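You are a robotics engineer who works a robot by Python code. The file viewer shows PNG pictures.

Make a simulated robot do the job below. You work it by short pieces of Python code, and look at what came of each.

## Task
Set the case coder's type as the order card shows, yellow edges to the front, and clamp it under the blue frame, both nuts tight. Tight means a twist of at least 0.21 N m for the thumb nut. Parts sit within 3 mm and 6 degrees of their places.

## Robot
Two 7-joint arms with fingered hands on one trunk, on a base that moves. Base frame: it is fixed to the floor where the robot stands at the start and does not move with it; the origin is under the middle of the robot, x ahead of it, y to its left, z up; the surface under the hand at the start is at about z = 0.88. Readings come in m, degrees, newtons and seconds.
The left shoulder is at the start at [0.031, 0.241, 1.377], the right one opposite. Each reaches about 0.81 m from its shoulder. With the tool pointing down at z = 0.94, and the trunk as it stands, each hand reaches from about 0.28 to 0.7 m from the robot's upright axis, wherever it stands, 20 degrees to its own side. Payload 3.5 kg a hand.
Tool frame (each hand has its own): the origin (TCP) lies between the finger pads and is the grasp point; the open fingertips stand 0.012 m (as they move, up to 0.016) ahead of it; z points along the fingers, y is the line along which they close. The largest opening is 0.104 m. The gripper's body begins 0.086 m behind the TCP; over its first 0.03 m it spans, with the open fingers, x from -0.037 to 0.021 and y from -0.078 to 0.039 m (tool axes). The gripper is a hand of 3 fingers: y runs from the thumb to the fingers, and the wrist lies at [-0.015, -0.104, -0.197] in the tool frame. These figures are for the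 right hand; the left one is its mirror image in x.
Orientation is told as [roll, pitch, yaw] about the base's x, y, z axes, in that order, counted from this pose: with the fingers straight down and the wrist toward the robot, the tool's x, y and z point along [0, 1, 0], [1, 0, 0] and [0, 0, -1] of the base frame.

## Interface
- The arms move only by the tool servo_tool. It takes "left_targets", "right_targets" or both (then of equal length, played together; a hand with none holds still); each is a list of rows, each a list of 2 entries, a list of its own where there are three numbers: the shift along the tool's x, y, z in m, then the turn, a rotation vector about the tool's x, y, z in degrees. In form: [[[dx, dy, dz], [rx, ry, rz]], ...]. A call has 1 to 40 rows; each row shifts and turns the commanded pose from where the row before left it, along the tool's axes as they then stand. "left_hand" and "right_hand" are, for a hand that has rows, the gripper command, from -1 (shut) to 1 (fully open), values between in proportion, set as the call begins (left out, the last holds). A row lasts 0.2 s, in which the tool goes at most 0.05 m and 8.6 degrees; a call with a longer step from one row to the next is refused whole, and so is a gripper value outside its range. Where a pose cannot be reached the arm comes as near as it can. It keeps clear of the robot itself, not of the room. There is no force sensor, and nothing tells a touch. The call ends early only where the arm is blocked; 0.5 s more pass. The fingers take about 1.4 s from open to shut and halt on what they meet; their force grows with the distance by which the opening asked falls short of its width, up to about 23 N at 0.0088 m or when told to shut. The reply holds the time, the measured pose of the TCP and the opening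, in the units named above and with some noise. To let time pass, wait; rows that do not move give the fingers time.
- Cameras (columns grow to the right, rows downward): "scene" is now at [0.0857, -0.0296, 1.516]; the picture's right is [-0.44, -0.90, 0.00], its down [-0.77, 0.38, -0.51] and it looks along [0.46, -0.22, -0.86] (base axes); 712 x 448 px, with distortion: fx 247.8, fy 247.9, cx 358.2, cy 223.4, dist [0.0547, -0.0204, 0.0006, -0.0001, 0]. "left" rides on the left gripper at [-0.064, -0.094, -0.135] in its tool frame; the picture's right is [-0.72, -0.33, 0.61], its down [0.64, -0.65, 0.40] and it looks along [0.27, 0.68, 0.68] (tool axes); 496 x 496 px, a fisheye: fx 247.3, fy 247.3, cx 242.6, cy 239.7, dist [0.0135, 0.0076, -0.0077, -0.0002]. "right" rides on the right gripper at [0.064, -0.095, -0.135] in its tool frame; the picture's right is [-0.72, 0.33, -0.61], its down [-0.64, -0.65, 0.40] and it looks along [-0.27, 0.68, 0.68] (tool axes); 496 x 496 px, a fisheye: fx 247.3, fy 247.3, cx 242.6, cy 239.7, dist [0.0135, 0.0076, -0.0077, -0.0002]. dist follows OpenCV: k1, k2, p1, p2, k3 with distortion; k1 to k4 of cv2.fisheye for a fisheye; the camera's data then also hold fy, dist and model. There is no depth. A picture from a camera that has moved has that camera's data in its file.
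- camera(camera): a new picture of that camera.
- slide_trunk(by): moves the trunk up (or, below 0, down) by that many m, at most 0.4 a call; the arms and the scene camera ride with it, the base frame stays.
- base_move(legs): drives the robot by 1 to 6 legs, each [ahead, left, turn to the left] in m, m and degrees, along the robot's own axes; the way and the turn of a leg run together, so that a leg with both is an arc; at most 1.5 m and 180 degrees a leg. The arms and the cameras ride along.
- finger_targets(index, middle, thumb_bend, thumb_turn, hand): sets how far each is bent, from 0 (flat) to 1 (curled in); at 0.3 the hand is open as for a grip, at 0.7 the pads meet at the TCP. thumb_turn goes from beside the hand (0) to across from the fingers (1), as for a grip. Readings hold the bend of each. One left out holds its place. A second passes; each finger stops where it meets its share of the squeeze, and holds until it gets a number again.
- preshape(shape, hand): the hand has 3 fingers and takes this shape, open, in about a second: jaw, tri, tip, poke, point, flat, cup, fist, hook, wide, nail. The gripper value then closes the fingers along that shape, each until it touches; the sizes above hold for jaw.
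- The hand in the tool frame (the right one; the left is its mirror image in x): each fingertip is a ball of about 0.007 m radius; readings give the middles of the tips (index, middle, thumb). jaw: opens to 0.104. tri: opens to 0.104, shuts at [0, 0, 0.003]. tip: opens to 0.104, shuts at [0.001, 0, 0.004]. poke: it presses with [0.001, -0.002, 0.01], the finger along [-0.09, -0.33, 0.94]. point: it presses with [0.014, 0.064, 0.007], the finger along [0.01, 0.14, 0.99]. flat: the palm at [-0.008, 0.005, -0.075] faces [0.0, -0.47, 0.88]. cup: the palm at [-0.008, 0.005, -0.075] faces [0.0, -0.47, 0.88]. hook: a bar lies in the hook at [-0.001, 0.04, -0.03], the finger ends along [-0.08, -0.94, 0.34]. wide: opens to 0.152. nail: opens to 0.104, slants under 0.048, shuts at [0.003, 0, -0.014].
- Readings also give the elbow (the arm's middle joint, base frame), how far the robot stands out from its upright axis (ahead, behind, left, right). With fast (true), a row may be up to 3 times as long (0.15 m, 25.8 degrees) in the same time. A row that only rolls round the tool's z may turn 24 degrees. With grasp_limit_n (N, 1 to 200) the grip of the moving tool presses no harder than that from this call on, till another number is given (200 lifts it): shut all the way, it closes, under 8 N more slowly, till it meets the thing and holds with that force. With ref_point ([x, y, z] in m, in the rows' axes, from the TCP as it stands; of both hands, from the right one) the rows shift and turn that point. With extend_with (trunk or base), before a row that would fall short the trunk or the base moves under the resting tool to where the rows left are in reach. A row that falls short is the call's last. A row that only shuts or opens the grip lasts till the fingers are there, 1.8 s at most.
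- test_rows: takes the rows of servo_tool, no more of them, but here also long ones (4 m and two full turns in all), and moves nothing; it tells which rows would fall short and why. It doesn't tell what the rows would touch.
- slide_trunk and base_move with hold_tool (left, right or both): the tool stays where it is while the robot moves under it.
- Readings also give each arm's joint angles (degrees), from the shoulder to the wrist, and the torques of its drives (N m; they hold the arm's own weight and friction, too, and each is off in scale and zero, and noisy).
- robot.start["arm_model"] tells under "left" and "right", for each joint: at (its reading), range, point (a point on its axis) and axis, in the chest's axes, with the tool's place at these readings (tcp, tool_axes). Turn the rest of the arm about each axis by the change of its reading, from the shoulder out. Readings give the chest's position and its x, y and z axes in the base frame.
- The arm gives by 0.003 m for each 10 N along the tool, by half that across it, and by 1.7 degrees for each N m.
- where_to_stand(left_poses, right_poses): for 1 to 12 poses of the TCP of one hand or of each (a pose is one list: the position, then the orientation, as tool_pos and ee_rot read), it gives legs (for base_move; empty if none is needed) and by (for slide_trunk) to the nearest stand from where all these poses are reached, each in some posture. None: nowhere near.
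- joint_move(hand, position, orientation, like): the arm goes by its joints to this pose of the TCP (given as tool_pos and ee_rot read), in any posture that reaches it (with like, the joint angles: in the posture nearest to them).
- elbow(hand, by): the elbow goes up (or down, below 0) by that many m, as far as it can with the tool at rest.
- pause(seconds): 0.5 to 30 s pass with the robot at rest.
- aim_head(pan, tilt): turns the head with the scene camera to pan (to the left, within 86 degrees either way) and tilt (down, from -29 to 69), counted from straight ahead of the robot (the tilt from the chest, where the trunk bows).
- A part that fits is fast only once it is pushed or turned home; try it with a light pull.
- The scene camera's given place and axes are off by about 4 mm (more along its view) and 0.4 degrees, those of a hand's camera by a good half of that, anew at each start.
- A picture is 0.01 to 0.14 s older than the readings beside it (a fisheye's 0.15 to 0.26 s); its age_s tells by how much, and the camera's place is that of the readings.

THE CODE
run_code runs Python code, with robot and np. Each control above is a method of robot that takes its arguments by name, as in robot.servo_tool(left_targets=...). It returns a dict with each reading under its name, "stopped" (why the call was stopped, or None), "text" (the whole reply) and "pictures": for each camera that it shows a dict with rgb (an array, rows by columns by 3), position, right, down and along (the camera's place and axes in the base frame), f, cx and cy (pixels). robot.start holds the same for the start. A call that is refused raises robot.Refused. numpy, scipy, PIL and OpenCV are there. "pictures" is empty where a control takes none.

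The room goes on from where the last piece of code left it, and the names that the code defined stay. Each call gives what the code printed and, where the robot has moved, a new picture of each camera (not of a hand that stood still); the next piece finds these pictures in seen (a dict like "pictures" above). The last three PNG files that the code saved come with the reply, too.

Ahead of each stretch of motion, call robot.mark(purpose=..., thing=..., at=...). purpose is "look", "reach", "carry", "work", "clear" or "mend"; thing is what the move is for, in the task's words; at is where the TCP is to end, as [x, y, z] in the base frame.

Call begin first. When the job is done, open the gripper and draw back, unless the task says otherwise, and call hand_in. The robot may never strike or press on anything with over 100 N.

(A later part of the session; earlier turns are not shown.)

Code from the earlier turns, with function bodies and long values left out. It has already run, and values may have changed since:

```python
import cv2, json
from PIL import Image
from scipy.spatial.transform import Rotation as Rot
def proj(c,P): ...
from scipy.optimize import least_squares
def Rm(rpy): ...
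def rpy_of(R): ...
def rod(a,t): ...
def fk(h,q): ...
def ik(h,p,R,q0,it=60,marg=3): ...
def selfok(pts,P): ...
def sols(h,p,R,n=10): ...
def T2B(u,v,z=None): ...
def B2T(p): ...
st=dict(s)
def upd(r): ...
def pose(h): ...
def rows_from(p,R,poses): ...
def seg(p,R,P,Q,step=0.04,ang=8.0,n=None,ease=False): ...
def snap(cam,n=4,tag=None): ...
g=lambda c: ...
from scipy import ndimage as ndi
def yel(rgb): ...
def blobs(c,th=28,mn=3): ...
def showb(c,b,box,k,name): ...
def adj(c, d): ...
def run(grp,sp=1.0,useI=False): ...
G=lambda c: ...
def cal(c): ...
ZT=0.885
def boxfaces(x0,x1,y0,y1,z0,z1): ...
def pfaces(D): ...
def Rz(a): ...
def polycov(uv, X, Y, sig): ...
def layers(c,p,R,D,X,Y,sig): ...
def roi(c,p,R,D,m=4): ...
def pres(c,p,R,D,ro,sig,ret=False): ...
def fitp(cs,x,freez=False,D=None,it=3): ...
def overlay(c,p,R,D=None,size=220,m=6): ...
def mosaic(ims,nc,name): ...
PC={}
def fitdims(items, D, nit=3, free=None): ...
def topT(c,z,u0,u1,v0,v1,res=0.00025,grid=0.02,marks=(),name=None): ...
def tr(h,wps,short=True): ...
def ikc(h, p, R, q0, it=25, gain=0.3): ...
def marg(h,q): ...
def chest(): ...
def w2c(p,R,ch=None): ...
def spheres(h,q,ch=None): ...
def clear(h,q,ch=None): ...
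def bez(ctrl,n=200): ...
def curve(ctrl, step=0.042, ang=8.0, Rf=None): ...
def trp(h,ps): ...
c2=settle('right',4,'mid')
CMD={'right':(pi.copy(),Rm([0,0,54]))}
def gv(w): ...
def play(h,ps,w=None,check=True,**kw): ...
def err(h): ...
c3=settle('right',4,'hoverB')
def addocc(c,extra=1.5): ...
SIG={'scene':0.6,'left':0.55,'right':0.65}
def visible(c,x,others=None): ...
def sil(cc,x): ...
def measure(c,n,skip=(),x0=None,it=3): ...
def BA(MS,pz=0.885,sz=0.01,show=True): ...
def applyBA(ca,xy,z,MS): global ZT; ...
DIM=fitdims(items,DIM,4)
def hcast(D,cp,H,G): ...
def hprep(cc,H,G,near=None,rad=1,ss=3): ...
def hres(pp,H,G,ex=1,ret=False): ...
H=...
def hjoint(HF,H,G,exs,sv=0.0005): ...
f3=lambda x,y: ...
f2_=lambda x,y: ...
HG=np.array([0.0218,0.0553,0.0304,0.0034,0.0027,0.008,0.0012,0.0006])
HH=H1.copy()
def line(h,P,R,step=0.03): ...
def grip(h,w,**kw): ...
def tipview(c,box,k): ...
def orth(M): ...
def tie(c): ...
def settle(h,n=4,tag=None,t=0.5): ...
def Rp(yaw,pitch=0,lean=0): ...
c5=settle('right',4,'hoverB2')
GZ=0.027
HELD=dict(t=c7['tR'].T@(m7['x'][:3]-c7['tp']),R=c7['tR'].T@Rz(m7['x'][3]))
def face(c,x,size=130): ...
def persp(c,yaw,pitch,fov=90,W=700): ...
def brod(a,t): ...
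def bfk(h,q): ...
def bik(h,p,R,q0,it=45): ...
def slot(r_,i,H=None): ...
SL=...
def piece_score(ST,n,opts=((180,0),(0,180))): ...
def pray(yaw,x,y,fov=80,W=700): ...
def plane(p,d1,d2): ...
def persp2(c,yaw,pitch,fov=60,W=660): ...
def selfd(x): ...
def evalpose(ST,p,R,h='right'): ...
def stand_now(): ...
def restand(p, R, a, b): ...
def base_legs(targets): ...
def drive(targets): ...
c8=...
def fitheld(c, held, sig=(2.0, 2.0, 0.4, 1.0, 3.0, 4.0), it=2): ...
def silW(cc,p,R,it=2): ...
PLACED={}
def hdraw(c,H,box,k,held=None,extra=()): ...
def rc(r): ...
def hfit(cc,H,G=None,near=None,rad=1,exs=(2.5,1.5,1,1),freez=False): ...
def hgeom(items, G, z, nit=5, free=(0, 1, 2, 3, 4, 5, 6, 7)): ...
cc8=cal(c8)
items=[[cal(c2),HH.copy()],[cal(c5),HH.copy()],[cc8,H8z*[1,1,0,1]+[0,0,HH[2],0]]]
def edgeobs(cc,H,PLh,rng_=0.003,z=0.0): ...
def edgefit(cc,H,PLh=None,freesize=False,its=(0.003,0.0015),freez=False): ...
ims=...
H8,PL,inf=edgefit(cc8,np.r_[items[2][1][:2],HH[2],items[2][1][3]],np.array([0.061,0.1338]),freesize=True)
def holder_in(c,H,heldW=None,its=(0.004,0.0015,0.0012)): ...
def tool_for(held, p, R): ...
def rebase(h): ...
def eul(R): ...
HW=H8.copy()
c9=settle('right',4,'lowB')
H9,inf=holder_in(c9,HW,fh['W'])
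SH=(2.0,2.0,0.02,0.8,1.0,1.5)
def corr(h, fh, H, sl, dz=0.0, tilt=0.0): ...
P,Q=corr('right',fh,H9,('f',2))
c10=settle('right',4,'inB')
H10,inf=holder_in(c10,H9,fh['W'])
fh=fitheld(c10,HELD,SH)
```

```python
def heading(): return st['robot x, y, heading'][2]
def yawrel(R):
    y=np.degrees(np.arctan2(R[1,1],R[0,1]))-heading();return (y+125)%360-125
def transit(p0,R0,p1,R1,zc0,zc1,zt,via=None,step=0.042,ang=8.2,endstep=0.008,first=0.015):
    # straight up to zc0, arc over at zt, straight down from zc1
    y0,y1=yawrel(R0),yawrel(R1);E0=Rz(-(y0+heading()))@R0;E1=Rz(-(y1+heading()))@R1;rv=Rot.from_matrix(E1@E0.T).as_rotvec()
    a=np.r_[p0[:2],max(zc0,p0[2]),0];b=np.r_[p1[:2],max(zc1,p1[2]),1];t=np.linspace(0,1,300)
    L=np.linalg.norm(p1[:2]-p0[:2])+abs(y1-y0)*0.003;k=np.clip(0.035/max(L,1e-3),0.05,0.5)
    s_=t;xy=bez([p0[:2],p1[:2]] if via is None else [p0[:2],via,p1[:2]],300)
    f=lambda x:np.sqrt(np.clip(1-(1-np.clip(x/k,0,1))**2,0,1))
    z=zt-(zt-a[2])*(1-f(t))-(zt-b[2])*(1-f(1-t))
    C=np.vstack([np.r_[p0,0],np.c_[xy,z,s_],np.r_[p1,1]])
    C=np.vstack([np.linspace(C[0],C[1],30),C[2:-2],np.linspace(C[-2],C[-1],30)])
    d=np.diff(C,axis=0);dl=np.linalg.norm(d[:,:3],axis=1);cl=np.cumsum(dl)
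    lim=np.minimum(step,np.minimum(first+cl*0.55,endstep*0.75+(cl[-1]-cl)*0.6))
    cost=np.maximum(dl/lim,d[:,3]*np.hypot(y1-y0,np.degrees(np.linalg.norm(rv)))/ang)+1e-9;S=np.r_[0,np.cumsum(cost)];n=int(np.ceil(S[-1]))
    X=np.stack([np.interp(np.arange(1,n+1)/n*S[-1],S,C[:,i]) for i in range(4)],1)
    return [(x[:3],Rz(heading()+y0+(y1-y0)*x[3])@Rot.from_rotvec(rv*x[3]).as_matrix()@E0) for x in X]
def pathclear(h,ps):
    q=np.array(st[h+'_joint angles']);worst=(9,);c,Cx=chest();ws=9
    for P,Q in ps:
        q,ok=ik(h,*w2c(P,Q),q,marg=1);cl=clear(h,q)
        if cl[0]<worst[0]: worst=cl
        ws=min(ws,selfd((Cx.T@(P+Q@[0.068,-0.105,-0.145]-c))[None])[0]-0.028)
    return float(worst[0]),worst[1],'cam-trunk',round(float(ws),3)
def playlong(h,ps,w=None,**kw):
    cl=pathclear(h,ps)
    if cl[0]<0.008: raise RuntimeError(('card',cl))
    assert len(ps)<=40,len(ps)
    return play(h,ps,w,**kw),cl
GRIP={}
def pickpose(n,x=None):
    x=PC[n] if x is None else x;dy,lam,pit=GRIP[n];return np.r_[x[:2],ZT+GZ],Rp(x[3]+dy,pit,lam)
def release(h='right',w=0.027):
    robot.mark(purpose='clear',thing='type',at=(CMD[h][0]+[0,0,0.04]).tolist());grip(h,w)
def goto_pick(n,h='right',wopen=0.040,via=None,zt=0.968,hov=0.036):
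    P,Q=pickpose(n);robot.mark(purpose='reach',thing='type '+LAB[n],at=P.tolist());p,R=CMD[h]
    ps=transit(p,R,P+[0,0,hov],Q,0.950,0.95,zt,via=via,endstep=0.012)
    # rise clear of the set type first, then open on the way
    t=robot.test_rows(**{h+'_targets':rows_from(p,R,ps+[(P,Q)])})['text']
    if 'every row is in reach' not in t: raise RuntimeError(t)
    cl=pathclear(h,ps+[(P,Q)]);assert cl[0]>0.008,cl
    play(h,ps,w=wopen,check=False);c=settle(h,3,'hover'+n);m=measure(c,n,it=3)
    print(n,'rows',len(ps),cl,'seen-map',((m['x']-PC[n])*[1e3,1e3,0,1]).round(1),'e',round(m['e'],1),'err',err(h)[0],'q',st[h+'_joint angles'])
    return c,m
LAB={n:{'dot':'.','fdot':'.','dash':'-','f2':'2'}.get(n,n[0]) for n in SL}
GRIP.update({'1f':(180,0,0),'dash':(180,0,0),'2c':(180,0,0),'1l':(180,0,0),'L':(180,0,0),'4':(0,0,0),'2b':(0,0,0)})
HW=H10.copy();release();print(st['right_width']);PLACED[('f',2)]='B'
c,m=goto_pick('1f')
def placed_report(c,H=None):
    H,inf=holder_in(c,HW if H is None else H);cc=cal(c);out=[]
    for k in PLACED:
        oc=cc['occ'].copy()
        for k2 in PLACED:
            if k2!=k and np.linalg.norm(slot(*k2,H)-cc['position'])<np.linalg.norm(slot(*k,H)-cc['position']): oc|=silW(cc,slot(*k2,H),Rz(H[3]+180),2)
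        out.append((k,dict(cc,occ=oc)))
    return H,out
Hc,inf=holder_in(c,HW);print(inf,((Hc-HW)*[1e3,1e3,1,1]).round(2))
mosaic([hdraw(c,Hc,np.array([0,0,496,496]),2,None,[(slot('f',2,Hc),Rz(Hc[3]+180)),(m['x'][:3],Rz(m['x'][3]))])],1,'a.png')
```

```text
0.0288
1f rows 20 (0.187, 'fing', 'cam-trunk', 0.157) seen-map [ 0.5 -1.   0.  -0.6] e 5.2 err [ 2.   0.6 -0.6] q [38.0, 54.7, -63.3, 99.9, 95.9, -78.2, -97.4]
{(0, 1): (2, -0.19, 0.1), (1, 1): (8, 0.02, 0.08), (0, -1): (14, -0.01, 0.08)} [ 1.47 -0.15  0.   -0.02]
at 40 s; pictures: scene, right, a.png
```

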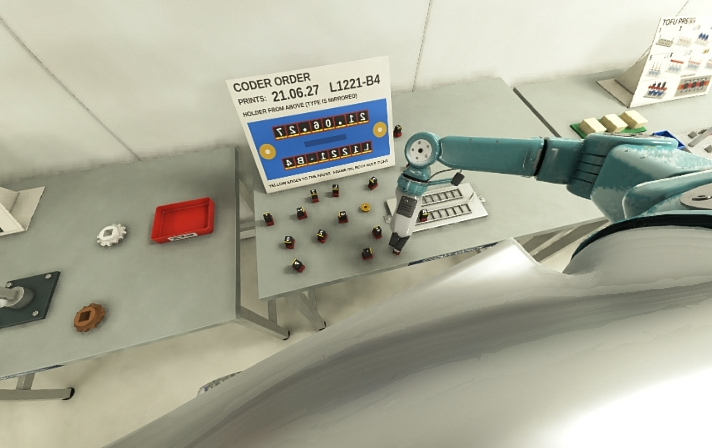

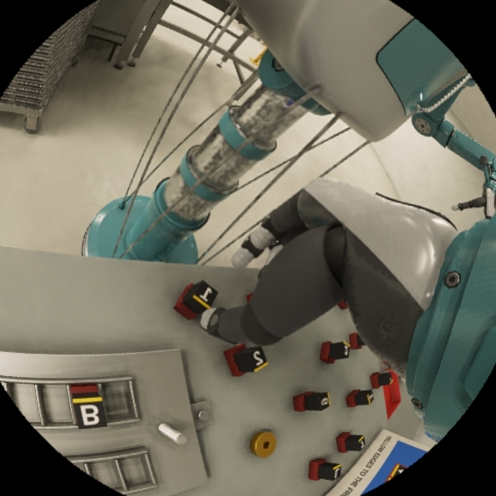

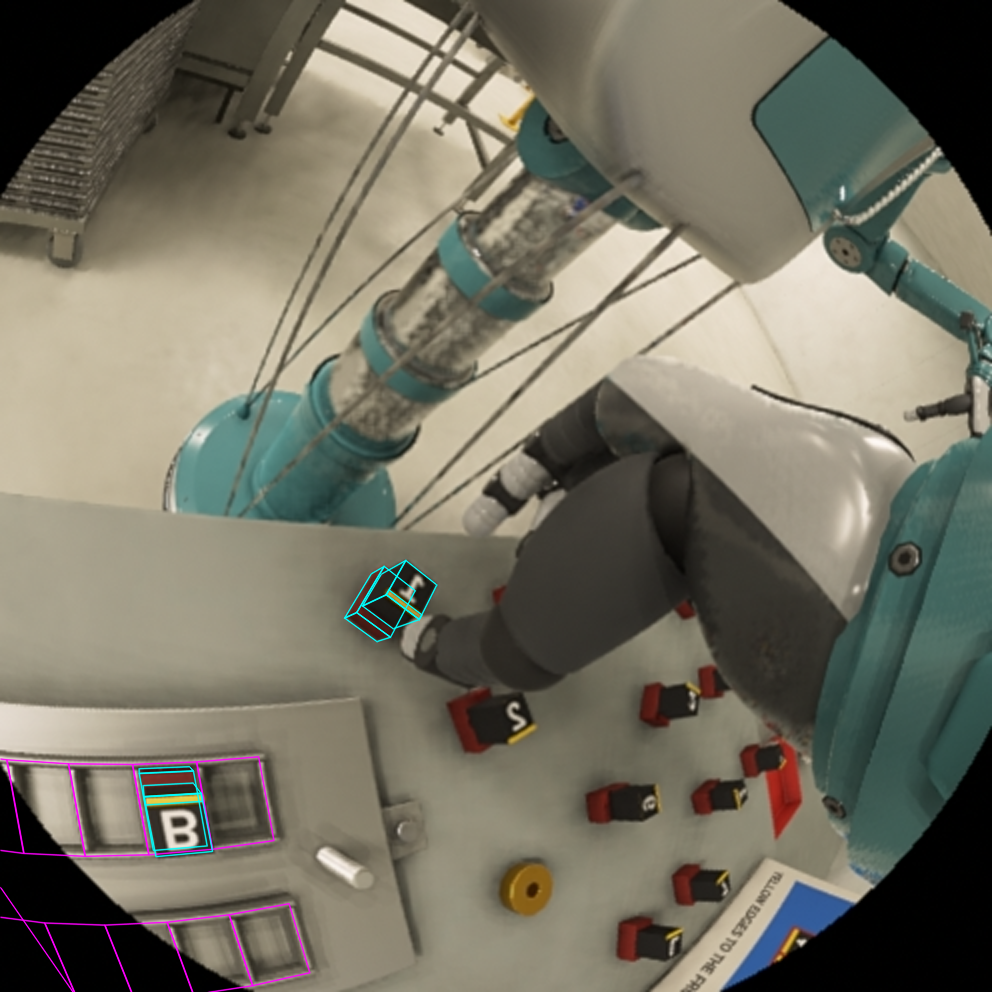

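```python
c11=c
hc=B2T(Hc[:2])
mosaic([topT(cal(c),z_,0.26,0.36,-0.26,-0.13,res=0.0002,grid=0.01,marks=[B2T(slot(r_,i,Hc))[:2] for r_ in 'bf' for i in range(1,5)]) for z_ in(HH[2]+0.009,HH[2]+DIM[5])],2,'a.png')
def grasp(n,c,m,h='right'):
    # m: fit in the hover picture c; the move is taken relative to the pose at that picture
    P,Q=pickpose(n,m['x']);cp,cR=CMD[h];P=cp+(P-c['tp'])*[1,1,0.5]+(P-cp)*[0,0,0.5];d=P[2]-cp[2]
    play(h,[(P+[0,0,-d*0.45],Q),(P+[0,0,0.003],Q),(P,Q)],check=False)
    cq=snap(h,1,'at'+n);cq['tp'],cq['tR']=pose(h);cq['tips']=np.array(st[h+'_fingertips']);addocc(tie(cq));mq=measure(cq,n,x0=m['x'],it=2)
    off=cq['tR'].T@(mq['x'][:3]+[0,0,0.023]-cq['tp']);print(' at grip: off',(off*1e3).round(1),'e',round(mq['e'],1),'yaw',round(mq['x'][3]-m['x'][3],1))
    if mq['e']>13 or np.abs(off[:2]).max()>0.0035: raise RuntimeError('piece not between the tips')
    grip(h,0.009,grasp_limit_n=6);tp,tR=pose(h);print(' width',st[h+'_width'])
    if not 0.014<st[h+'_width']<0.022: raise RuntimeError('bad grip')
    x=mq['x'].copy();x[3]=m['x'][3];t=tR.T@(x[:3]-tp);Rr=tR.T@Rz(x[3]);gp=t+Rr@[0,0,0.023];t[1]+=0.0005-gp[1]
    PCold[n]=PC.pop(n);return dict(t=t,R=Rr)
PCold={}
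def carry(n,held,h='right',via=None,zt=0.978):
    P,Q=tool_for(held,slot(*SL[n],HW)+[0,0,0.0145],Rz(HW[3]+180));robot.mark(purpose='carry',thing='type '+LAB[n],at=(P-[0,0,0.0145]).tolist())
    p,R=CMD[h];ps=transit(p,R,P,Q,0.955,0.966,zt,via=via,first=0.012);r,cl=playlong(h,ps)
    c=settle(h,4,'low'+n)
    if st[h+'_width']<0.014: raise RuntimeError('lost it')
    return (c,)+look_low(n,c,held)
def look_low(n,c,held):
    fh=fitheld(c,held,SH,it=3);H,inf=holder_in(c,HW,fh['W'])
    print(' held',fh['d'].round(1),'e',round(fh['e'],1),'edges',inf);print(' in pocket axes',(Rz(H[3]).T@(fh['W'][0]-slot(*SL[n],H))*1e3).round(2),eul(Rz(H[3]+180).T@fh['W'][1]),'H shift',((H-HW)*[1e3,1e3,1,1]).round(2),'q',c['q'])
    return fh,H
held=grasp('1f',c,m)
c,fh,H=carry('1f',held)
Image.fromarray(hdraw(c,H,np.array([60,140,330,410]),4,fh['W'],[(slot(*k,H),Rz(H[3]+180)) for k in PLACED])).save('b.png')
```

```text
at grip: off [-0.4 -0.7  3.5] e 3.8 yaw -1.3
 width 0.012
Traceback (most recent call last):
  File "code54", line 27, in <module>
    held=grasp('1f',c,m)
  File "code54", line 13, in grasp
    if not 0.014<st[h+'_width']<0.022: raise RuntimeError('bad grip')
                                       ^^^^^^^^^^^^^^^^^^^^^^^^^^^^^^
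RuntimeError: bad grip
at 42 s; pictures: scene, right, a.png
```

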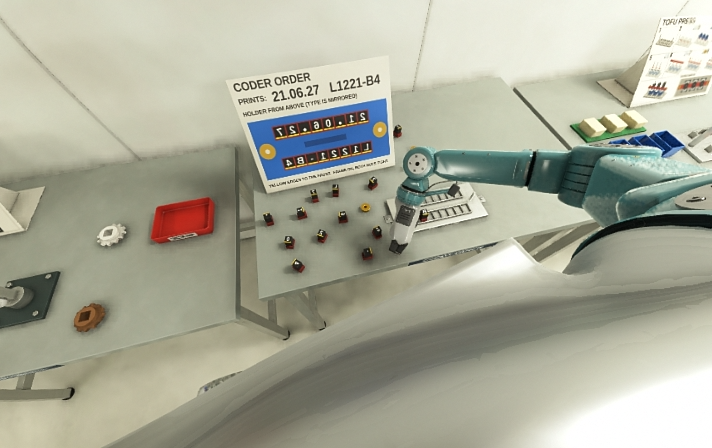

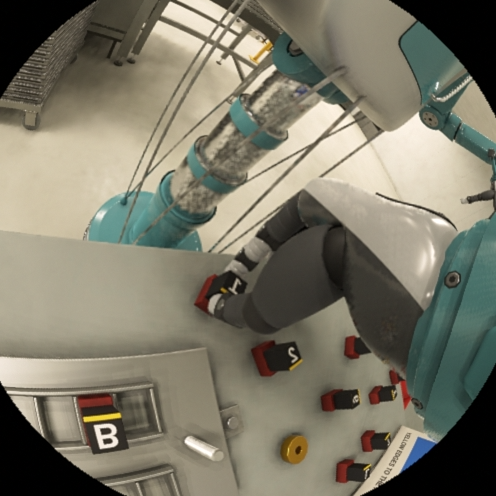

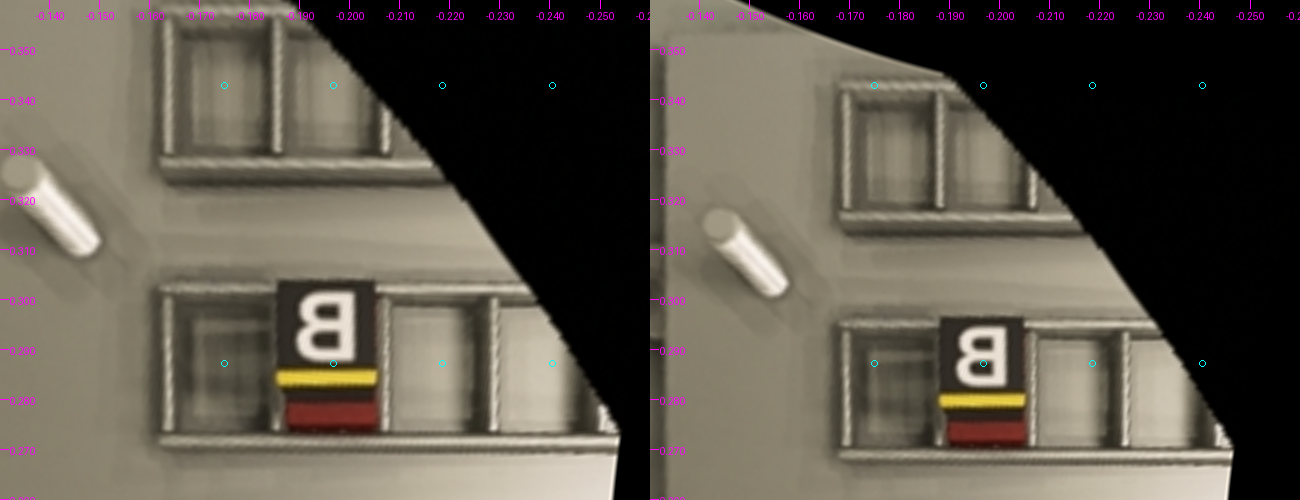

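```python
print(st['right_fingertips'],st['right_bend'])
c=settle('right',3,'grip1f');print(st['right_width'],st['right_fingertips'],st['right_bend'])
m2=measure(c,'1f',x0=m['x'],it=3);print(m2['x'],m['x'],m2['e'])
mosaic([overlay(m2['cc'],m2['x'][:3],Rz(m2['x'][3]),size=600,m=25),tipview(c,(175,230,275,330),6)],2,'a.png')
```

```text
[[0.0008, 0.0119, 0.0039], [-0.008, -0.0045, -0.0509], [0.0001, -0.0156, 0.0034]] [0.65, 0.96, 0.64, 1.0]
0.0118 [[0.0008, 0.0119, 0.0039], [-0.009, -0.0032, -0.0554], [0.0001, -0.0156, 0.0034]] [0.65, 0.98, 0.65, 1.0]
[  0.16742423  -0.16842359   0.88535084 -55.54304287] [  0.16878573  -0.16712426   0.88535084 -57.81343624] 4.5692912861564
[ 0.0641 -0.0947 -0.1343]
at 43 s; pictures: scene, a.png
```

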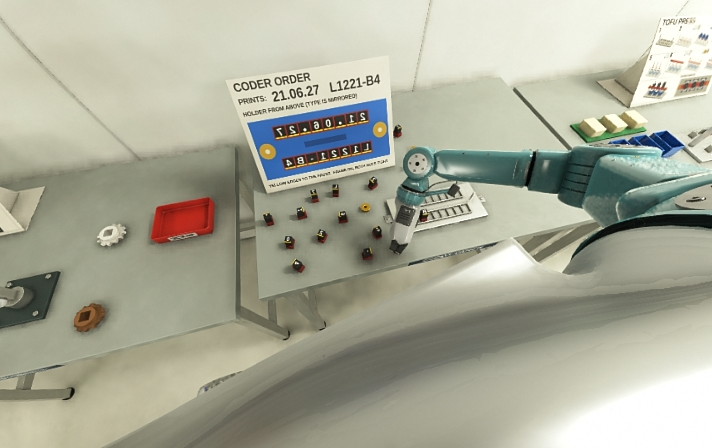

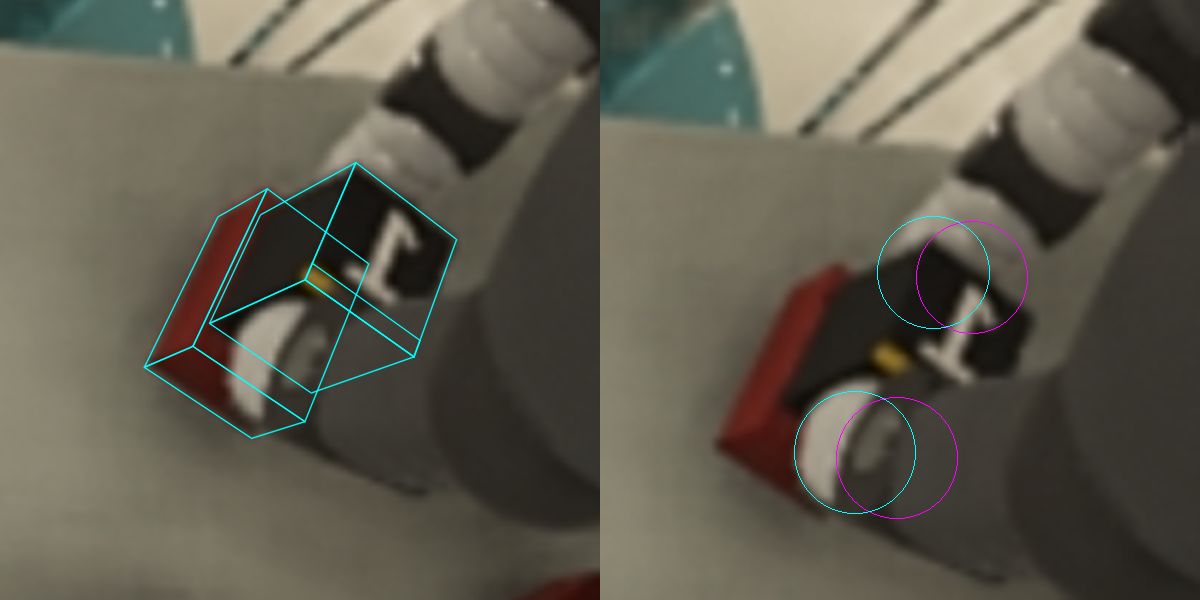

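```python
tp,tR=pose('right');held=dict(t=tR.T@(m2['x'][:3]-tp),R=tR.T@Rz(m2['x'][3]));PCold['1f']=PC.pop('1f')
robot.mark(purpose='carry',thing='type 1',at=(slot('f',7,HW)+[0,0,GZ]).tolist())
p,R=CMD['right'];play('right',[(p+[0,0,0.004],R),(p+[0,0,0.012],R)],check=False)
c=settle('right',3,'lift1f');print(st['right_width'],st['right_fingertips'],st['right_bend'])
fh=fitheld(c,held,SH);print(fh['d'].round(2),fh['e'])
mosaic([overlay(fh['cc'],*fh['W'],size=600,m=25),tipview(c,(175,230,275,330),6)],2,'a.png')
```

```text
0.0118 [[0.0008, 0.0119, 0.0039], [-0.0092, -0.0018, -0.0582], [0.0001, -0.0156, 0.0034]] [0.65, 1.0, 0.65, 1.0]
[ 0.01 -0.01  0.   -1.66 -0.69 -0.1 ] 3.996693331459037
[ 0.0641 -0.0947 -0.1343]
at 44 s; pictures: scene, right, a.png
```

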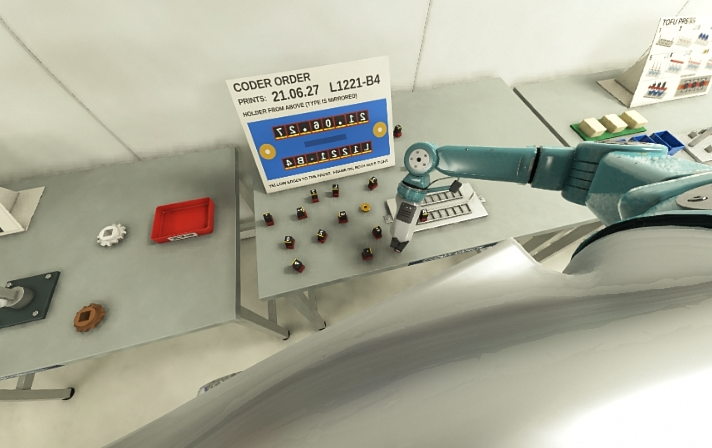

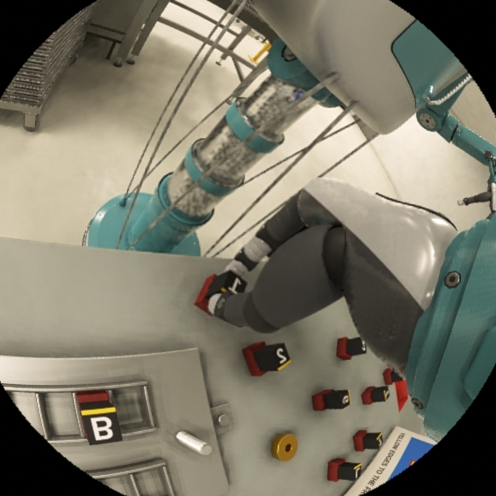

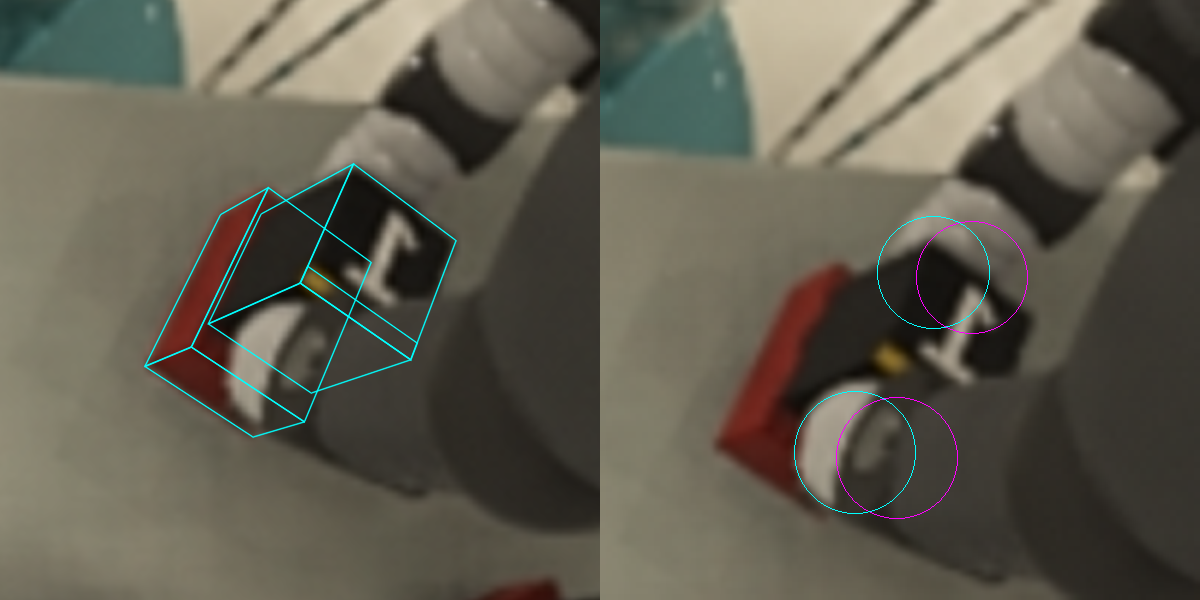

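```python
SH=(3.0,3.0,0.02,0.25,0.3,1.0)
def sep(h='right'): t=np.array(st[h+'_fingertips']);return np.linalg.norm(t[0]-t[2])
def carry(n,held,h='right',via=None,zt=0.978):
    P,Q=tool_for(held,slot(*SL[n],HW)+[0,0,0.0145],Rz(HW[3]+180));robot.mark(purpose='carry',thing='type '+LAB[n],at=(P-[0,0,0.0145]).tolist())
    p,R=CMD[h];P=P-0.0*(pose(h)[0]-p);ps=transit(p,R,P,Q,0.955,0.966,zt,via=via,first=0.012);r,cl=playlong(h,ps)
    c=settle(h,4,'low'+n);print(' carried',len(ps),cl,'width',st[h+'_width'],'sep',round(sep(h),4),'err',err(h)[0])
    return (c,)+look_low(n,c,held)
def look_low(n,c,held):
    fh=fitheld(c,held,SH,it=3);ff=fitheld(c,fh,(3,3,0.02,4,4,4),it=1);H,inf=holder_in(c,HW,fh['W'])
    print(' held',fh['d'].round(1),'e',round(fh['e'],1),'free',ff['d'].round(1),'edges',inf);print(' in pocket axes',(Rz(H[3]).T@(fh['W'][0]-slot(*SL[n],H))*1e3).round(2),eul(Rz(H[3]+180).T@fh['W'][1]),'H shift',((H-HW)*[1e3,1e3,1,1]).round(2),'q',c['q'])
    fh['free']=ff['d'];return fh,H
def lowview(c,fh,H,name='a.png'):
    Image.fromarray(hdraw(c,H,np.array([70,150,330,410]),3.5,fh['W'],[(slot(*k,H),Rz(H[3]+180)) for k in PLACED])).save(name)
c,fh,H=carry('1f',held);lowview(c,fh,H)
```

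```text
carried 22 (0.213, 'fing', 'cam-trunk', 0.221) width 0.0128 sep 0.0277 err [-0.   0.2 -1.5]
 held [ 0.7 -0.3  0.   0.4  0.4  3.8] e 9.3 free [ 0.  -0.   0.   0.4  0.2  0.1] edges {(1, 1): (7, -0.02, 0.42), (0, -1): (28, 0.0, 0.13)}
 in pocket axes [ 0.64  3.43 12.95] [-0.31 -0.52 -3.42] H shift [-2.07 -1.77  0.    0.1 ] q [26.6, 87.7, -76.9, 113.0, 2.6, -33.8, 98.2]
at 49 s; pictures: scene, right, a.png
```

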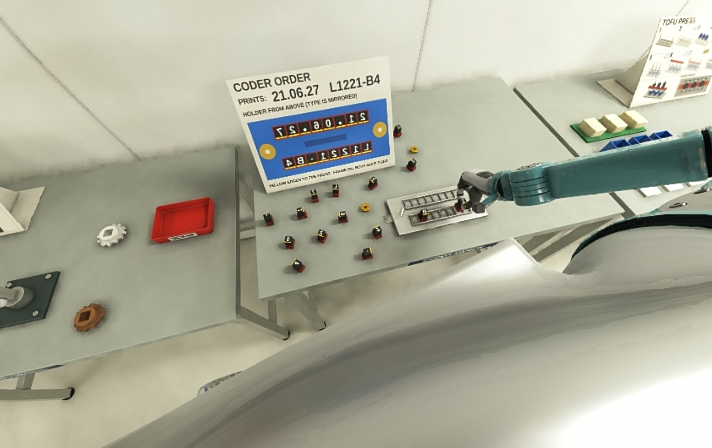

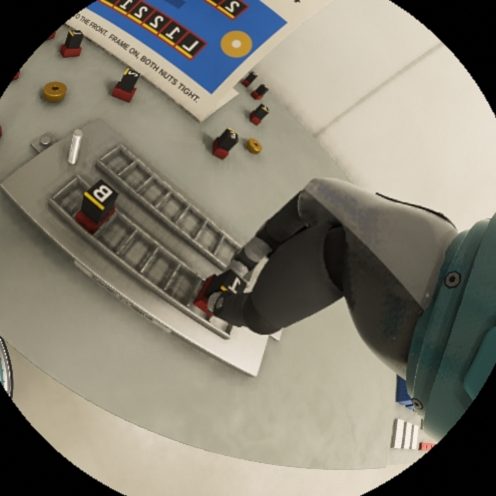

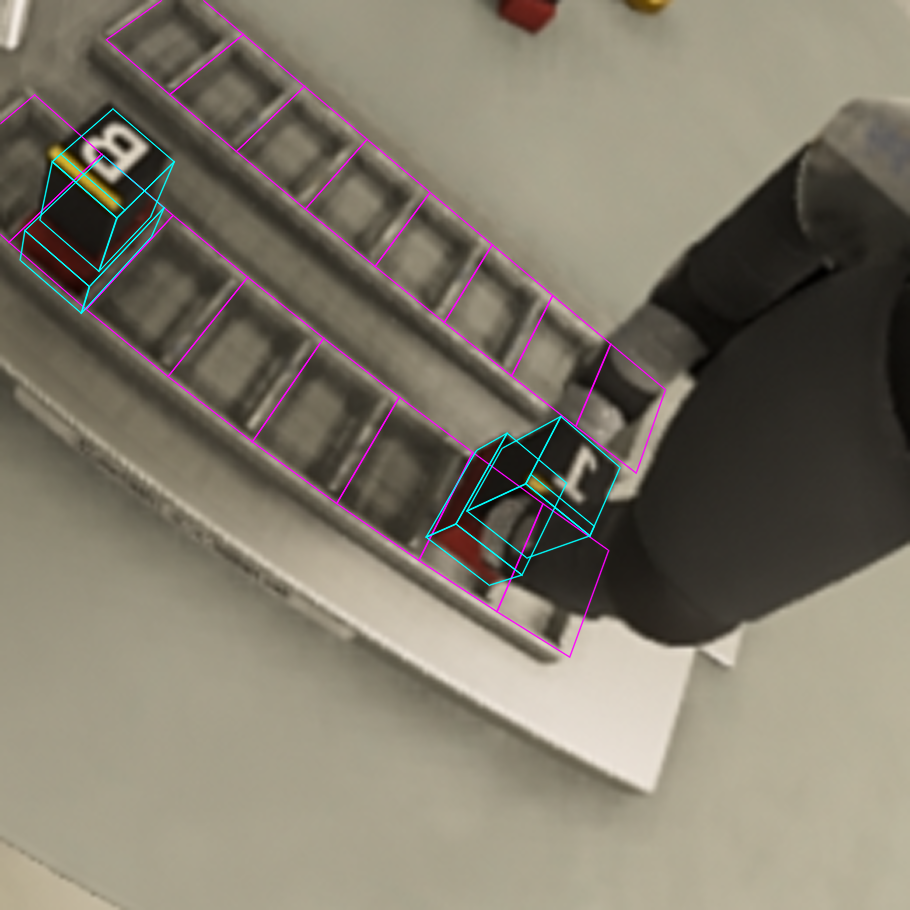

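```python
def okuv(cc,uv):
    if (uv<1).any() or (uv>494).any() or (np.hypot(uv[...,0]-cc['cx'],uv[...,1]-cc['cy'])>260).any(): return False
    return not cc['occ'][uv[...,1].round().astype(int),uv[...,0].round().astype(int)].any()
ZR=0.0083
def ridgeobs(cc,H,rng_):
    I=cc['rgb'].astype(np.float32).mean(2);out=[];d=np.arange(-rng_-.002,rng_+.00201,0.0001);Rh=Rz(H[3]);cp=Rh.T@(cc['position']-H[:3])
    segs=[(1,j*HG[0],sg*HG[1]/2+o_,0.0045) for j in range(-4,5) for sg in(1,-1) for o_ in(-.005,.005)]+[(0,sg*HG[1]/2+s2*HG[2]/2,(j+.5)*HG[0],0.007) for j in range(-4,4) for sg in(1,-1) for s2 in(1,-1)]
    for ax,c0,s0,hl in segs:
        P=np.zeros((len(d),9,3));P[...,ax]=(c0+d)[:,None];P[...,1-ax]=s0+np.linspace(-hl,hl,9);P[...,2]=ZR;uv=proj(cc,P@Rh.T+H[:3])
        if not okuv(cc,uv[15:-15]) or (uv<0).any(): continue
        pr=cv2.remap(I,uv[...,0].astype(np.float32),uv[...,1].astype(np.float32),cv2.INTER_CUBIC).mean(1);g2=-ndi.gaussian_filter1d(pr,6,order=2)*100/pr.mean()
        k=np.where(np.abs(d)<=rng_)[0];i=k[g2[k].argmax()];pxmm=np.linalg.norm(uv[-1,4]-uv[0,4])/(d[-1]-d[0])/1e3
        if i in(k[0],k[-1]) or g2[i]<0.08 or pxmm<0.8: continue
        out.append((ax,c0,s0,d[i],(c0-cp[ax])/(cp[2]-ZR),pxmm))
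    return np.array(out).reshape(-1,6)
BARA=-(DIM[3]/2-DIM[6]/2)
def barobs(cc,H,occ0,rng_=0.004):
    Y=yel(cc['rgb']).astype(np.float32);out=[];Rh=Rz(H[3]);cp=Rh.T@(cc['position']-H[:3]);c2_=dict(cc,occ=occ0)
    da,db=np.meshgrid(np.arange(-rng_-.002,rng_+.00201,.0002),np.arange(-.0125,.01251,.0002),indexing='ij')
    for k in PLACED:
        p0=Rh.T@(slot(*k,H)-H[:3])+[BARA,0,DIM[5]];uv=proj(cc,(p0+np.stack([da,db,0*da],-1))@Rh.T+H[:3]);mid=len(da)//2
        if not okuv(c2_,uv[mid-14:mid+15,8:-8]): continue
        y=cv2.remap(Y,uv[...,0].astype(np.float32),uv[...,1].astype(np.float32),cv2.INTER_LINEAR);pk=np.percentile(y[:,40:-40].max(0),60)
        if pk<20: continue
        L,n=ndi.label(y>pk*0.45)
        if n==0: continue
        sz=ndi.sum(y>-999,L,range(1,n+1));m=L==1+sz.argmax();w=np.where(m,np.minimum(y,pk)-pk*0.4,0);ext=np.ptp(db[m])
        if not 0.0135<ext<0.0195 or m[:,0].any() or m[:,-1].any(): continue
        out.append((k,p0,np.array([(w*da).sum(),(w*db).sum()])/w.sum(),(p0[:2]-cp[:2])/(cp[2]-p0[2])))
    return out
RB_=np.array([0.0,0.0])  # crest bias: offset per unit of view slope, for rails and ribs
def holder_in(c,H,heldW=None,its=(0.004,0.002,0.0015),verbose=False,zsig=0.0008):
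    cc=cal(c);occ0=cc['occ'].copy();H=np.array(H,float);H[2]=HH[2];z0=H[2];yaw0=H[3]
    if heldW is not None: occ0|=silW(cc,*heldW,2)
    for rg in its:
        oc=occ0.copy()
        for k in PLACED: oc|=silW(cc,slot(*k,H),Rz(H[3]+180),2)
        for x in PC.values(): oc|=silW(cc,x[:3],Rz(x[3]),3)
        cc['occ']=oc;cp=Rz(H[3]).T@(cc['position']-H[:3]);rows=[]
        def add(ax,c0,s0,d,sl,sg,tag): rows.append(([ax==0,ax==1,-s0 if ax==0 else s0,sl],d,sg,tag))
        for ax,sg,s0,v,px,gq in edgeobs(cc,H,PL,rg).reshape(-1,6):
            ax=int(ax);near=sg*cp[ax]>PL[ax];add(ax,sg*PL[ax],s0,sg*(v-PL[ax]),(sg*PL[ax]-cp[ax])/cp[2],(0.0007 if near else 0.0015)/min(px,1.2),'e%d%+d'%(ax,sg))
        for ax,c0,s0,d,sl,px in ridgeobs(cc,H,rg): ax=int(ax);add(ax,c0,s0,d-RB_[ax]*np.tanh(sl*1.5),sl,0.0016,'r%d'%ax)
        for k,p0,d,sl in barobs(cc,H,occ0):
            add(0,p0[0],p0[1],d[0],sl[0],0.0006,'b0');add(1,p0[1],p0[0],d[1],sl[1],0.0005,'b1')
        J=np.array([r_[0] for r_ in rows],float);y=np.array([r_[1] for r_ in rows]);s0_=np.array([r_[2] for r_ in rows]);tg=np.array([r_[3] for r_ in rows])
        Pr=np.diag([1/.01**2,1/.01**2,1/np.radians(0.4)**2,1/zsig**2]);x0=np.array([0,0,np.radians(yaw0-H[3]),z0-H[2]]);w=1/s0_**2
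        for _ in range(10):
            AA=(J*w[:,None]).T@J+Pr;x=np.linalg.solve(AA,J.T@(w*y)+Pr@x0);r_=y-J@x;w=1/s0_**2/(1+(r_/6e-4)**2)
        H[:2]+=Rz(H[3])[:2,:2]@x[:2];H[3]+=np.degrees(x[2]);H[2]+=x[3]
    inf=' '.join('%s:%d/%.1f/%.1f'%(t,(tg==t).sum(),np.median(r_[tg==t])*1e3,r_[tg==t].std()*1e3) for t in sorted(set(tg)))
    if verbose: return H,inf,J,r_,tg
    return H,inf
c12=c;sv=dict(PLACED)
import matplotlib;matplotlib.use('Agg');import matplotlib.pyplot as plt
fig,axs=plt.subplots(1,2,figsize=(13,5))
for nm,cx_,Hi,hw,pl_ in(('c2',c2,HH,None,0),('c3',c3,HH,None,0),('c5',c5,HH,None,0),('c8',c8,HW,fitheld(c8,HELD,SH)['W'],0),('c9',c9,HW,fitheld(c9,HELD,SH)['W'],0),('c11',c11,HW,None,1),('c12',c12,HW,fh['W'],1)):
    PLACED.clear();PLACED.update(sv if pl_ else {})
    H,inf,J,r_,tg=holder_in(cx_,Hi,hw,verbose=True);print(nm,((H-Hi)*[1e3,1e3,1e3,1]).round(2),inf)
    for ax in(0,1): k=tg=='r%d'%ax;axs[ax].plot(J[k,3],r_[k]*1e3,'.',label=nm)
axs[0].legend();[a.grid() for a in axs];fig.savefig('a.png');PLACED.clear();PLACED.update(sv)
```

```text
Traceback (most recent call last):
  File "code58", line 56, in <module>
    import matplotlib;matplotlib.use('Agg');import matplotlib.pyplot as plt
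    ^^^^^^^^^^^^^^^^^
ModuleNotFoundError: No module named 'matplotlib'
at 49 s; pictures: none, as the robot has not moved
```

```python
TESTS=[('c2',c2,HH,None,0),('c3',c3,HH,None,0),('c5',c5,HH,None,0),('c8',c8,HW,fitheld(c8,HELD,SH)['W'],0),('c9',c9,HW,fitheld(c9,HELD,SH)['W'],0),('c11',c11,HW,None,1),('c12',c12,HW,fh['W'],1)]
for nm,cx_,Hi,hw,pl_ in TESTS:
    PLACED.clear();PLACED.update(sv if pl_ else {})
    H,inf,J,r_,tg=holder_in(cx_,Hi,hw,verbose=True);print(nm,((H-Hi)*[1e3,1e3,1e3,1]).round(2),inf)
    for ax in(0,1):
        k=tg=='r%d'%ax;b=np.round(J[k,3]/0.25)*0.25;print('    ',ax,[(float(v),round(float(np.median(r_[k][b==v]))*1e3,1)) for v in np.unique(b)])
PLACED.clear();PLACED.update(sv)
lowview(c12,fh,H)
```

```text
c2 [-1.52 -1.23  0.08 -0.16] e0+1:29/-0.1/0.3 e0-1:13/-0.1/0.2 e1+1:8/-0.4/0.2 r0:27/0.1/0.2 r1:27/-0.0/0.2
     0 [(-0.25, -0.2), (-0.0, 0.2)]
     1 [(-0.25, -0.3), (0.0, -0.0), (0.25, 0.1), (0.5, 0.3)]
c3 [-0.65 -1.25 -0.13 -0.14] e0+1:28/0.0/0.3 e0-1:18/-0.0/0.3 e1-1:6/1.2/0.1 r0:4/-0.0/0.1 r1:29/-0.0/0.1
     0 [(-0.75, -0.0)]
     1 [(-0.5, -0.1), (-0.25, -0.0), (0.0, 0.1), (0.25, -0.1)]
c5 [-1.17 -2.22 -0.04  0.06] e0+1:20/0.1/0.4 e0-1:18/-0.1/0.6 e1-1:8/0.7/0.1 r1:14/-0.1/0.3
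     0 []
     1 [(-0.5, -0.7), (-0.25, -0.2), (0.0, -0.0), (0.25, 0.1)]
c8 [-0.58  0.64 -0.   -0.14] e0+1:10/-0.0/0.2 e0-1:29/-0.0/0.1 e1+1:8/0.1/0.3 e1-1:8/0.1/0.1 r0:11/-0.0/0.1 r1:10/-0.0/0.1
     0 [(0.25, -0.0), (0.5, 0.1)]
     1 [(-0.5, -0.3), (-0.25, -0.0)]
c9 [-0.26 -0.47  0.2   0.08] e0+1:3/-0.2/0.1 e0-1:29/-0.0/0.1 e1+1:8/0.0/0.3 e1-1:8/-0.5/0.3 r0:9/0.2/0.1 r1:6/0.1/0.1
     0 [(0.5, 0.2), (0.75, 0.5)]
     1 [(-0.25, 0.1)]
c11 [ 1.58  0.13 -0.18 -0.06] b0:1/0.3/0.0 b1:1/0.1/0.0 e0+1:2/-0.2/0.1 e0-1:14/0.0/0.0 e1+1:8/-0.2/0.1 r0:4/-0.1/0.2 r1:4/0.3/0.1
     0 [(0.0, -0.2), (0.25, -0.1), (0.5, 0.2)]
     1 [(0.25, 0.3)]
c12 [-1.31  0.08 -0.35  0.08] b0:1/0.8/0.0 b1:1/0.1/0.0 e0-1:28/-0.0/0.1 e1-1:1/1.4/0.0 r0:18/-0.2/0.2 r1:22/-0.0/0.2
     0 [(0.5, -0.2), (0.75, -0.2), (1.0, -0.5)]
     1 [(-0.25, 0.1), (0.0, -0.0), (0.25, -0.2), (0.5, -0.5)]
at 49 s; pictures: a.png
```

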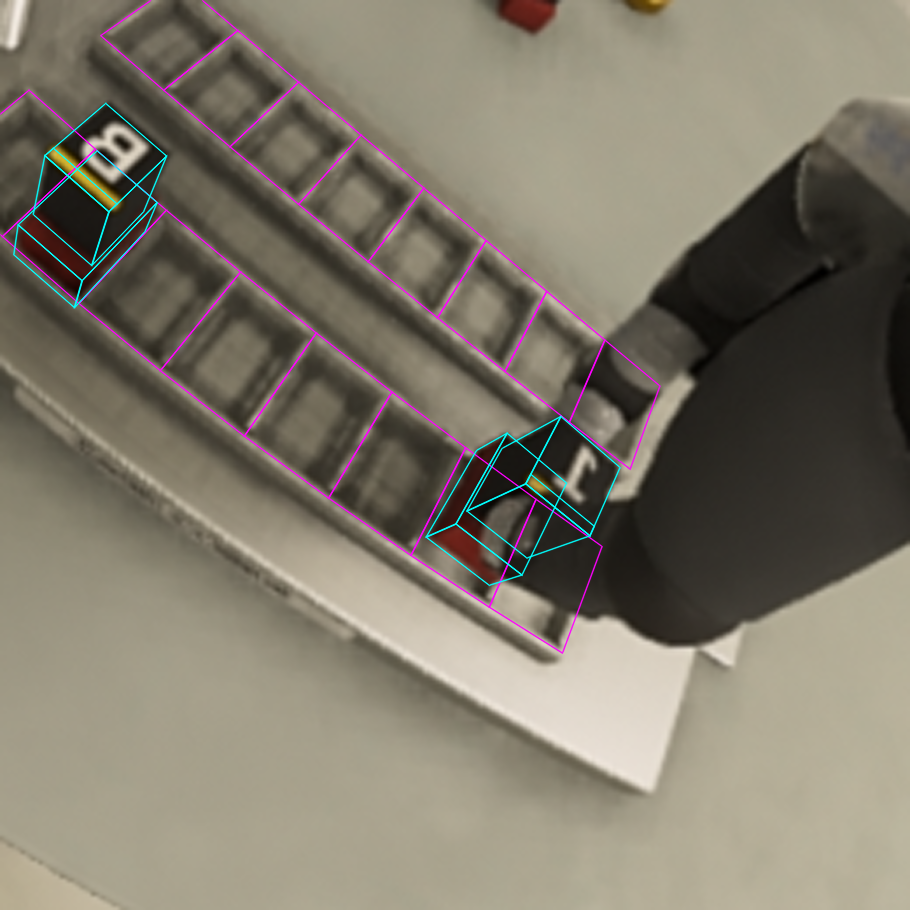

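```python
SH=(3.0,3.0,0.02,0.25,0.3,0.4)
held['R']=tR.T@Rz(m['x'][3])
fh,H=look_low('1f',c12,held)
def insert(n,c,fh,H,h='right',wrel=0.027):
    global HW
    P,Q=corr(h,fh,H,SL[n],dz=-0.0002);d=(P-CMD[h][0]);assert np.abs(d[:2]).max()<0.006 and -0.019<d[2]<-0.010,d
    play(h,[(P+[0,0,-d[2]-0.001],Q),(P+[0,0,0.0075],Q),(P+[0,0,0.002],Q),(P,Q)],check=False)
    cq=snap(h,2,'in'+n);cq['tp'],cq['tR']=pose(h);cq['tips']=np.array(st[h+'_fingertips']);addocc(tie(cq))
    # has the piece moved in the hand? compare its top face in the two pictures
    cc=cal(c);W=(pfaces(DIM)[9][0]*[0.95,0.95,1])@fh['W'][1].T+fh['W'][0];uv=proj(cc,W);x0,y0=np.floor(uv.min(0)).astype(int);x1,y1=np.ceil(uv.max(0)).astype(int)
    a=cv2.resize(G(c)[y0:y1,x0:x1],None,fx=4,fy=4,interpolation=cv2.INTER_CUBIC);b=cv2.resize(G(cq)[y0-8:y1+8,x0-8:x1+8],None,fx=4,fy=4,interpolation=cv2.INTER_CUBIC)
    _,mx,_,lc=cv2.minMaxLoc(cv2.matchTemplate(b,a,cv2.TM_CCOEFF_NORMED));sh=np.array(lc)/4-8
    print(' inserted: shift in hand px',sh,round(mx,2),'err',err(h)[0]);HW=np.r_[H[:2],HH[2],H[3]]
    if np.hypot(*sh)>2.6: raise RuntimeError('piece moved in the hand')
    release(h,wrel);PLACED[SL[n]]=n;return cq
cq=insert('1f',c12,fh,H)
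def grasp(n,c,m,h='right'):
    P,Q=pickpose(n,m['x']);cp,cR=CMD[h];P=cp+(P-c['tp'])*[1,1,0.5]+(P-cp)*[0,0,0.5];d=P[2]-cp[2]
    play(h,[(P+[0,0,-d*0.45],Q),(P+[0,0,0.003],Q),(P,Q)],check=False)
    cq=snap(h,1,'at'+n);cq['tp'],cq['tR']=pose(h);cq['tips']=np.array(st[h+'_fingertips']);addocc(tie(cq));mq=measure(cq,n,x0=m['x'],it=2)
    off=cq['tR'].T@(mq['x'][:3]+[0,0,0.023]-cq['tp']);print(' at grip: off',(off*1e3).round(1),'e',round(mq['e'],1),'yaw',round(mq['x'][3]-m['x'][3],1))
    if mq['e']>13 or np.abs(off[:2]).max()>0.004: raise RuntimeError('piece not between the tips')
    grip(h,0.009,grasp_limit_n=6);tp,tR=pose(h);print(' width',st[h+'_width'],'sep',round(sep(h),4))
    x=mq['x'].copy();x[3]=m['x'][3];t=tR.T@(x[:3]-tp);Rr=tR.T@Rz(x[3]);gp=t+Rr@[0,0,0.023];tips=np.array(st[h+'_fingertips']);t[1]+=(tips[0,1]+tips[2,1])/2-gp[1]
    global held
    held=dict(t=t,R=Rr)
    if not 0.0255<sep(h)<0.033: raise RuntimeError('bad grip')
    PCold[n]=PC.pop(n);return held
def overview(c,m=None,name='a.png'):
    H,inf=holder_in(c,HW);print(' holder',((H-HW)*[1e3,1e3,1e3,1]).round(1),inf)
    mosaic([hdraw(c,H,np.array([0,0,496,496]),2,None,[] if m is None else [(m['x'][:3],Rz(m['x'][3]))])],1,name)
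c,m=goto_pick('dash')
mosaic([overlay(m['cc'],m['x'][:3],Rz(m['x'][3]),size=400,m=12),face(c,m['x'],400)],2,'a.png')
```

```text
held [ 0.7 -0.3  0.   0.4  0.4  1.3] e 9.3 free [ 0.1 -0.   0.   0.3  0.4  0.7] edges b0:1/0.8/0.0 b1:1/0.1/0.0 e0-1:28/-0.0/0.1 e1-1:1/1.4/0.0 r0:18/-0.2/0.2 r1:22/-0.0/0.2
 in pocket axes [ 0.56  1.4  13.3 ] [-0.29 -0.53 -3.23] H shift [-1.31  0.08 -0.    0.08] q [26.6, 87.7, -76.9, 113.0, 2.6, -33.8, 98.2]
 inserted: shift in hand px [0. 0.] 0.97 err [ 1.7  1.5 -0.1]
dash rows 14 (0.216, 'fing', 'cam-trunk', 0.136) seen-map [-1.8 -0.   0.  -1.1] e 4.6 err [ 0.3 -0.5 -0.3] q [53.6, 58.6, -91.5, 115.1, 72.5, -34.3, -26.9]
at 56 s; pictures: scene, right, a.png
```

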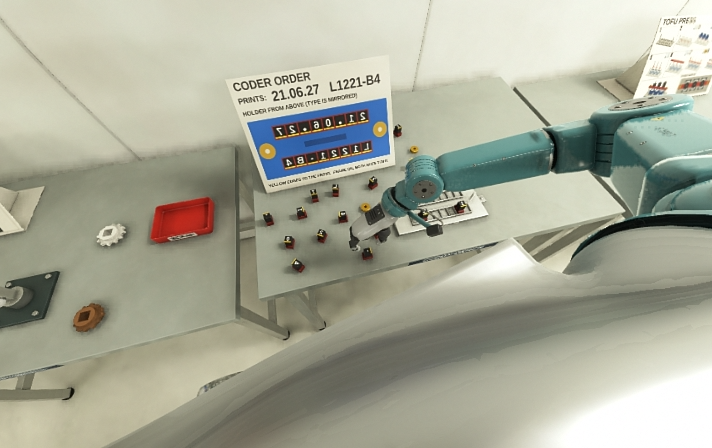

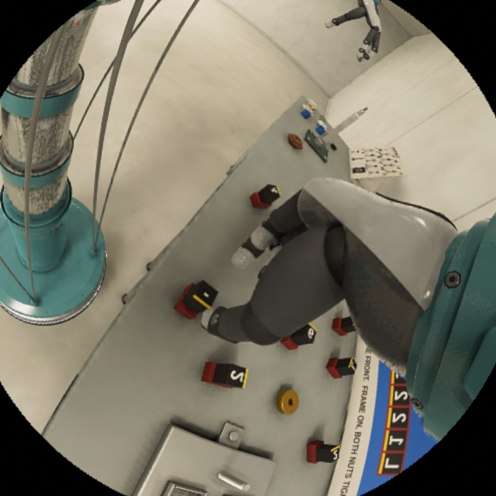

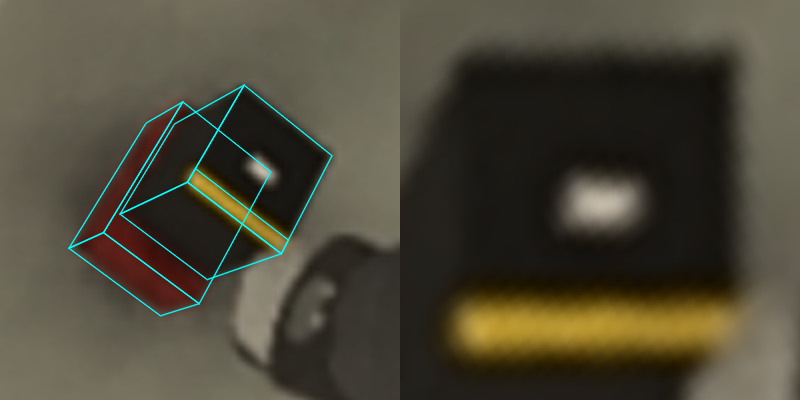

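```python
def fitheld(c,held,sig=(2.0,2.0,0.4,1.0,3.0,4.0),it=2):
    cc=cal(c);t0_,R0_=held['t'],held['R'];gp=t0_+R0_@[0,0,0.023];d=np.zeros(6);sig=np.array(sig)
    def PR(d):
        Q=Rot.from_rotvec(np.radians(d[3:])).as_matrix();return gp+d[:3]*1e-3+Q@(t0_-gp),Q@R0_
    def W(d): t,R=PR(d);return c['tp']+c['tR']@t,c['tR']@R
    rb=lambda r:r/(1+(r/15)**2)**.25
    for ex in [1.6,1,1][-it:] if it<3 else [2.2,1.4,1]:
        ro=roi(cc,*W(d),DIM,m=2.5);d0=d.copy()
        o_=least_squares(lambda e:np.r_[rb(pres(cc,*W(d0+e),DIM,ro,SIG[c['cam']]*ex)),(d0+e)/sig*30],np.zeros(6),x_scale=np.array([1,1,1,3,3,3.]),max_nfev=20);d=d0+o_.x
    t,R=PR(d);return dict(t=t,R=R,d=d,e=np.sqrt(np.mean(o_.fun**2)),W=W(d),cc=cc)
SH=(3.0,3.0,0.02,0.5,0.6,0.8)
held=grasp('dash',c,m);c,fh,H=carry('dash',held);lowview(c,fh,H)
```

```text
at grip: off [ 0.  -0.3  4.5] e 3.8 yaw 0.1
 width 0.014 sep 0.028
 carried 16 (0.186, 'fing', 'cam-trunk', 0.127) width 0.0135 sep 0.028 err [ 1.1 -0.2 -1.4]
 held [-0.3  0.7  0.  -0.4 -0.3 -0.5] e 6.8 free [ 0.   0.   0.  -0.4  0.1 -0.3] edges b0:1/0.8/0.0 b1:1/-0.1/0.0 e0-1:29/-0.0/0.1 e1+1:8/-0.1/0.2 r0:6/-0.1/0.1 r1:8/0.5/0.2
 in pocket axes [ 0.99 -1.09 13.04] [0.04 0.53 0.93] H shift [ 1.09  0.55  0.   -0.26] q [24.7, 78.7, -71.2, 120.6, 5.4, -48.5, 91.4]
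at 62 s; pictures: scene, right, a.png
```

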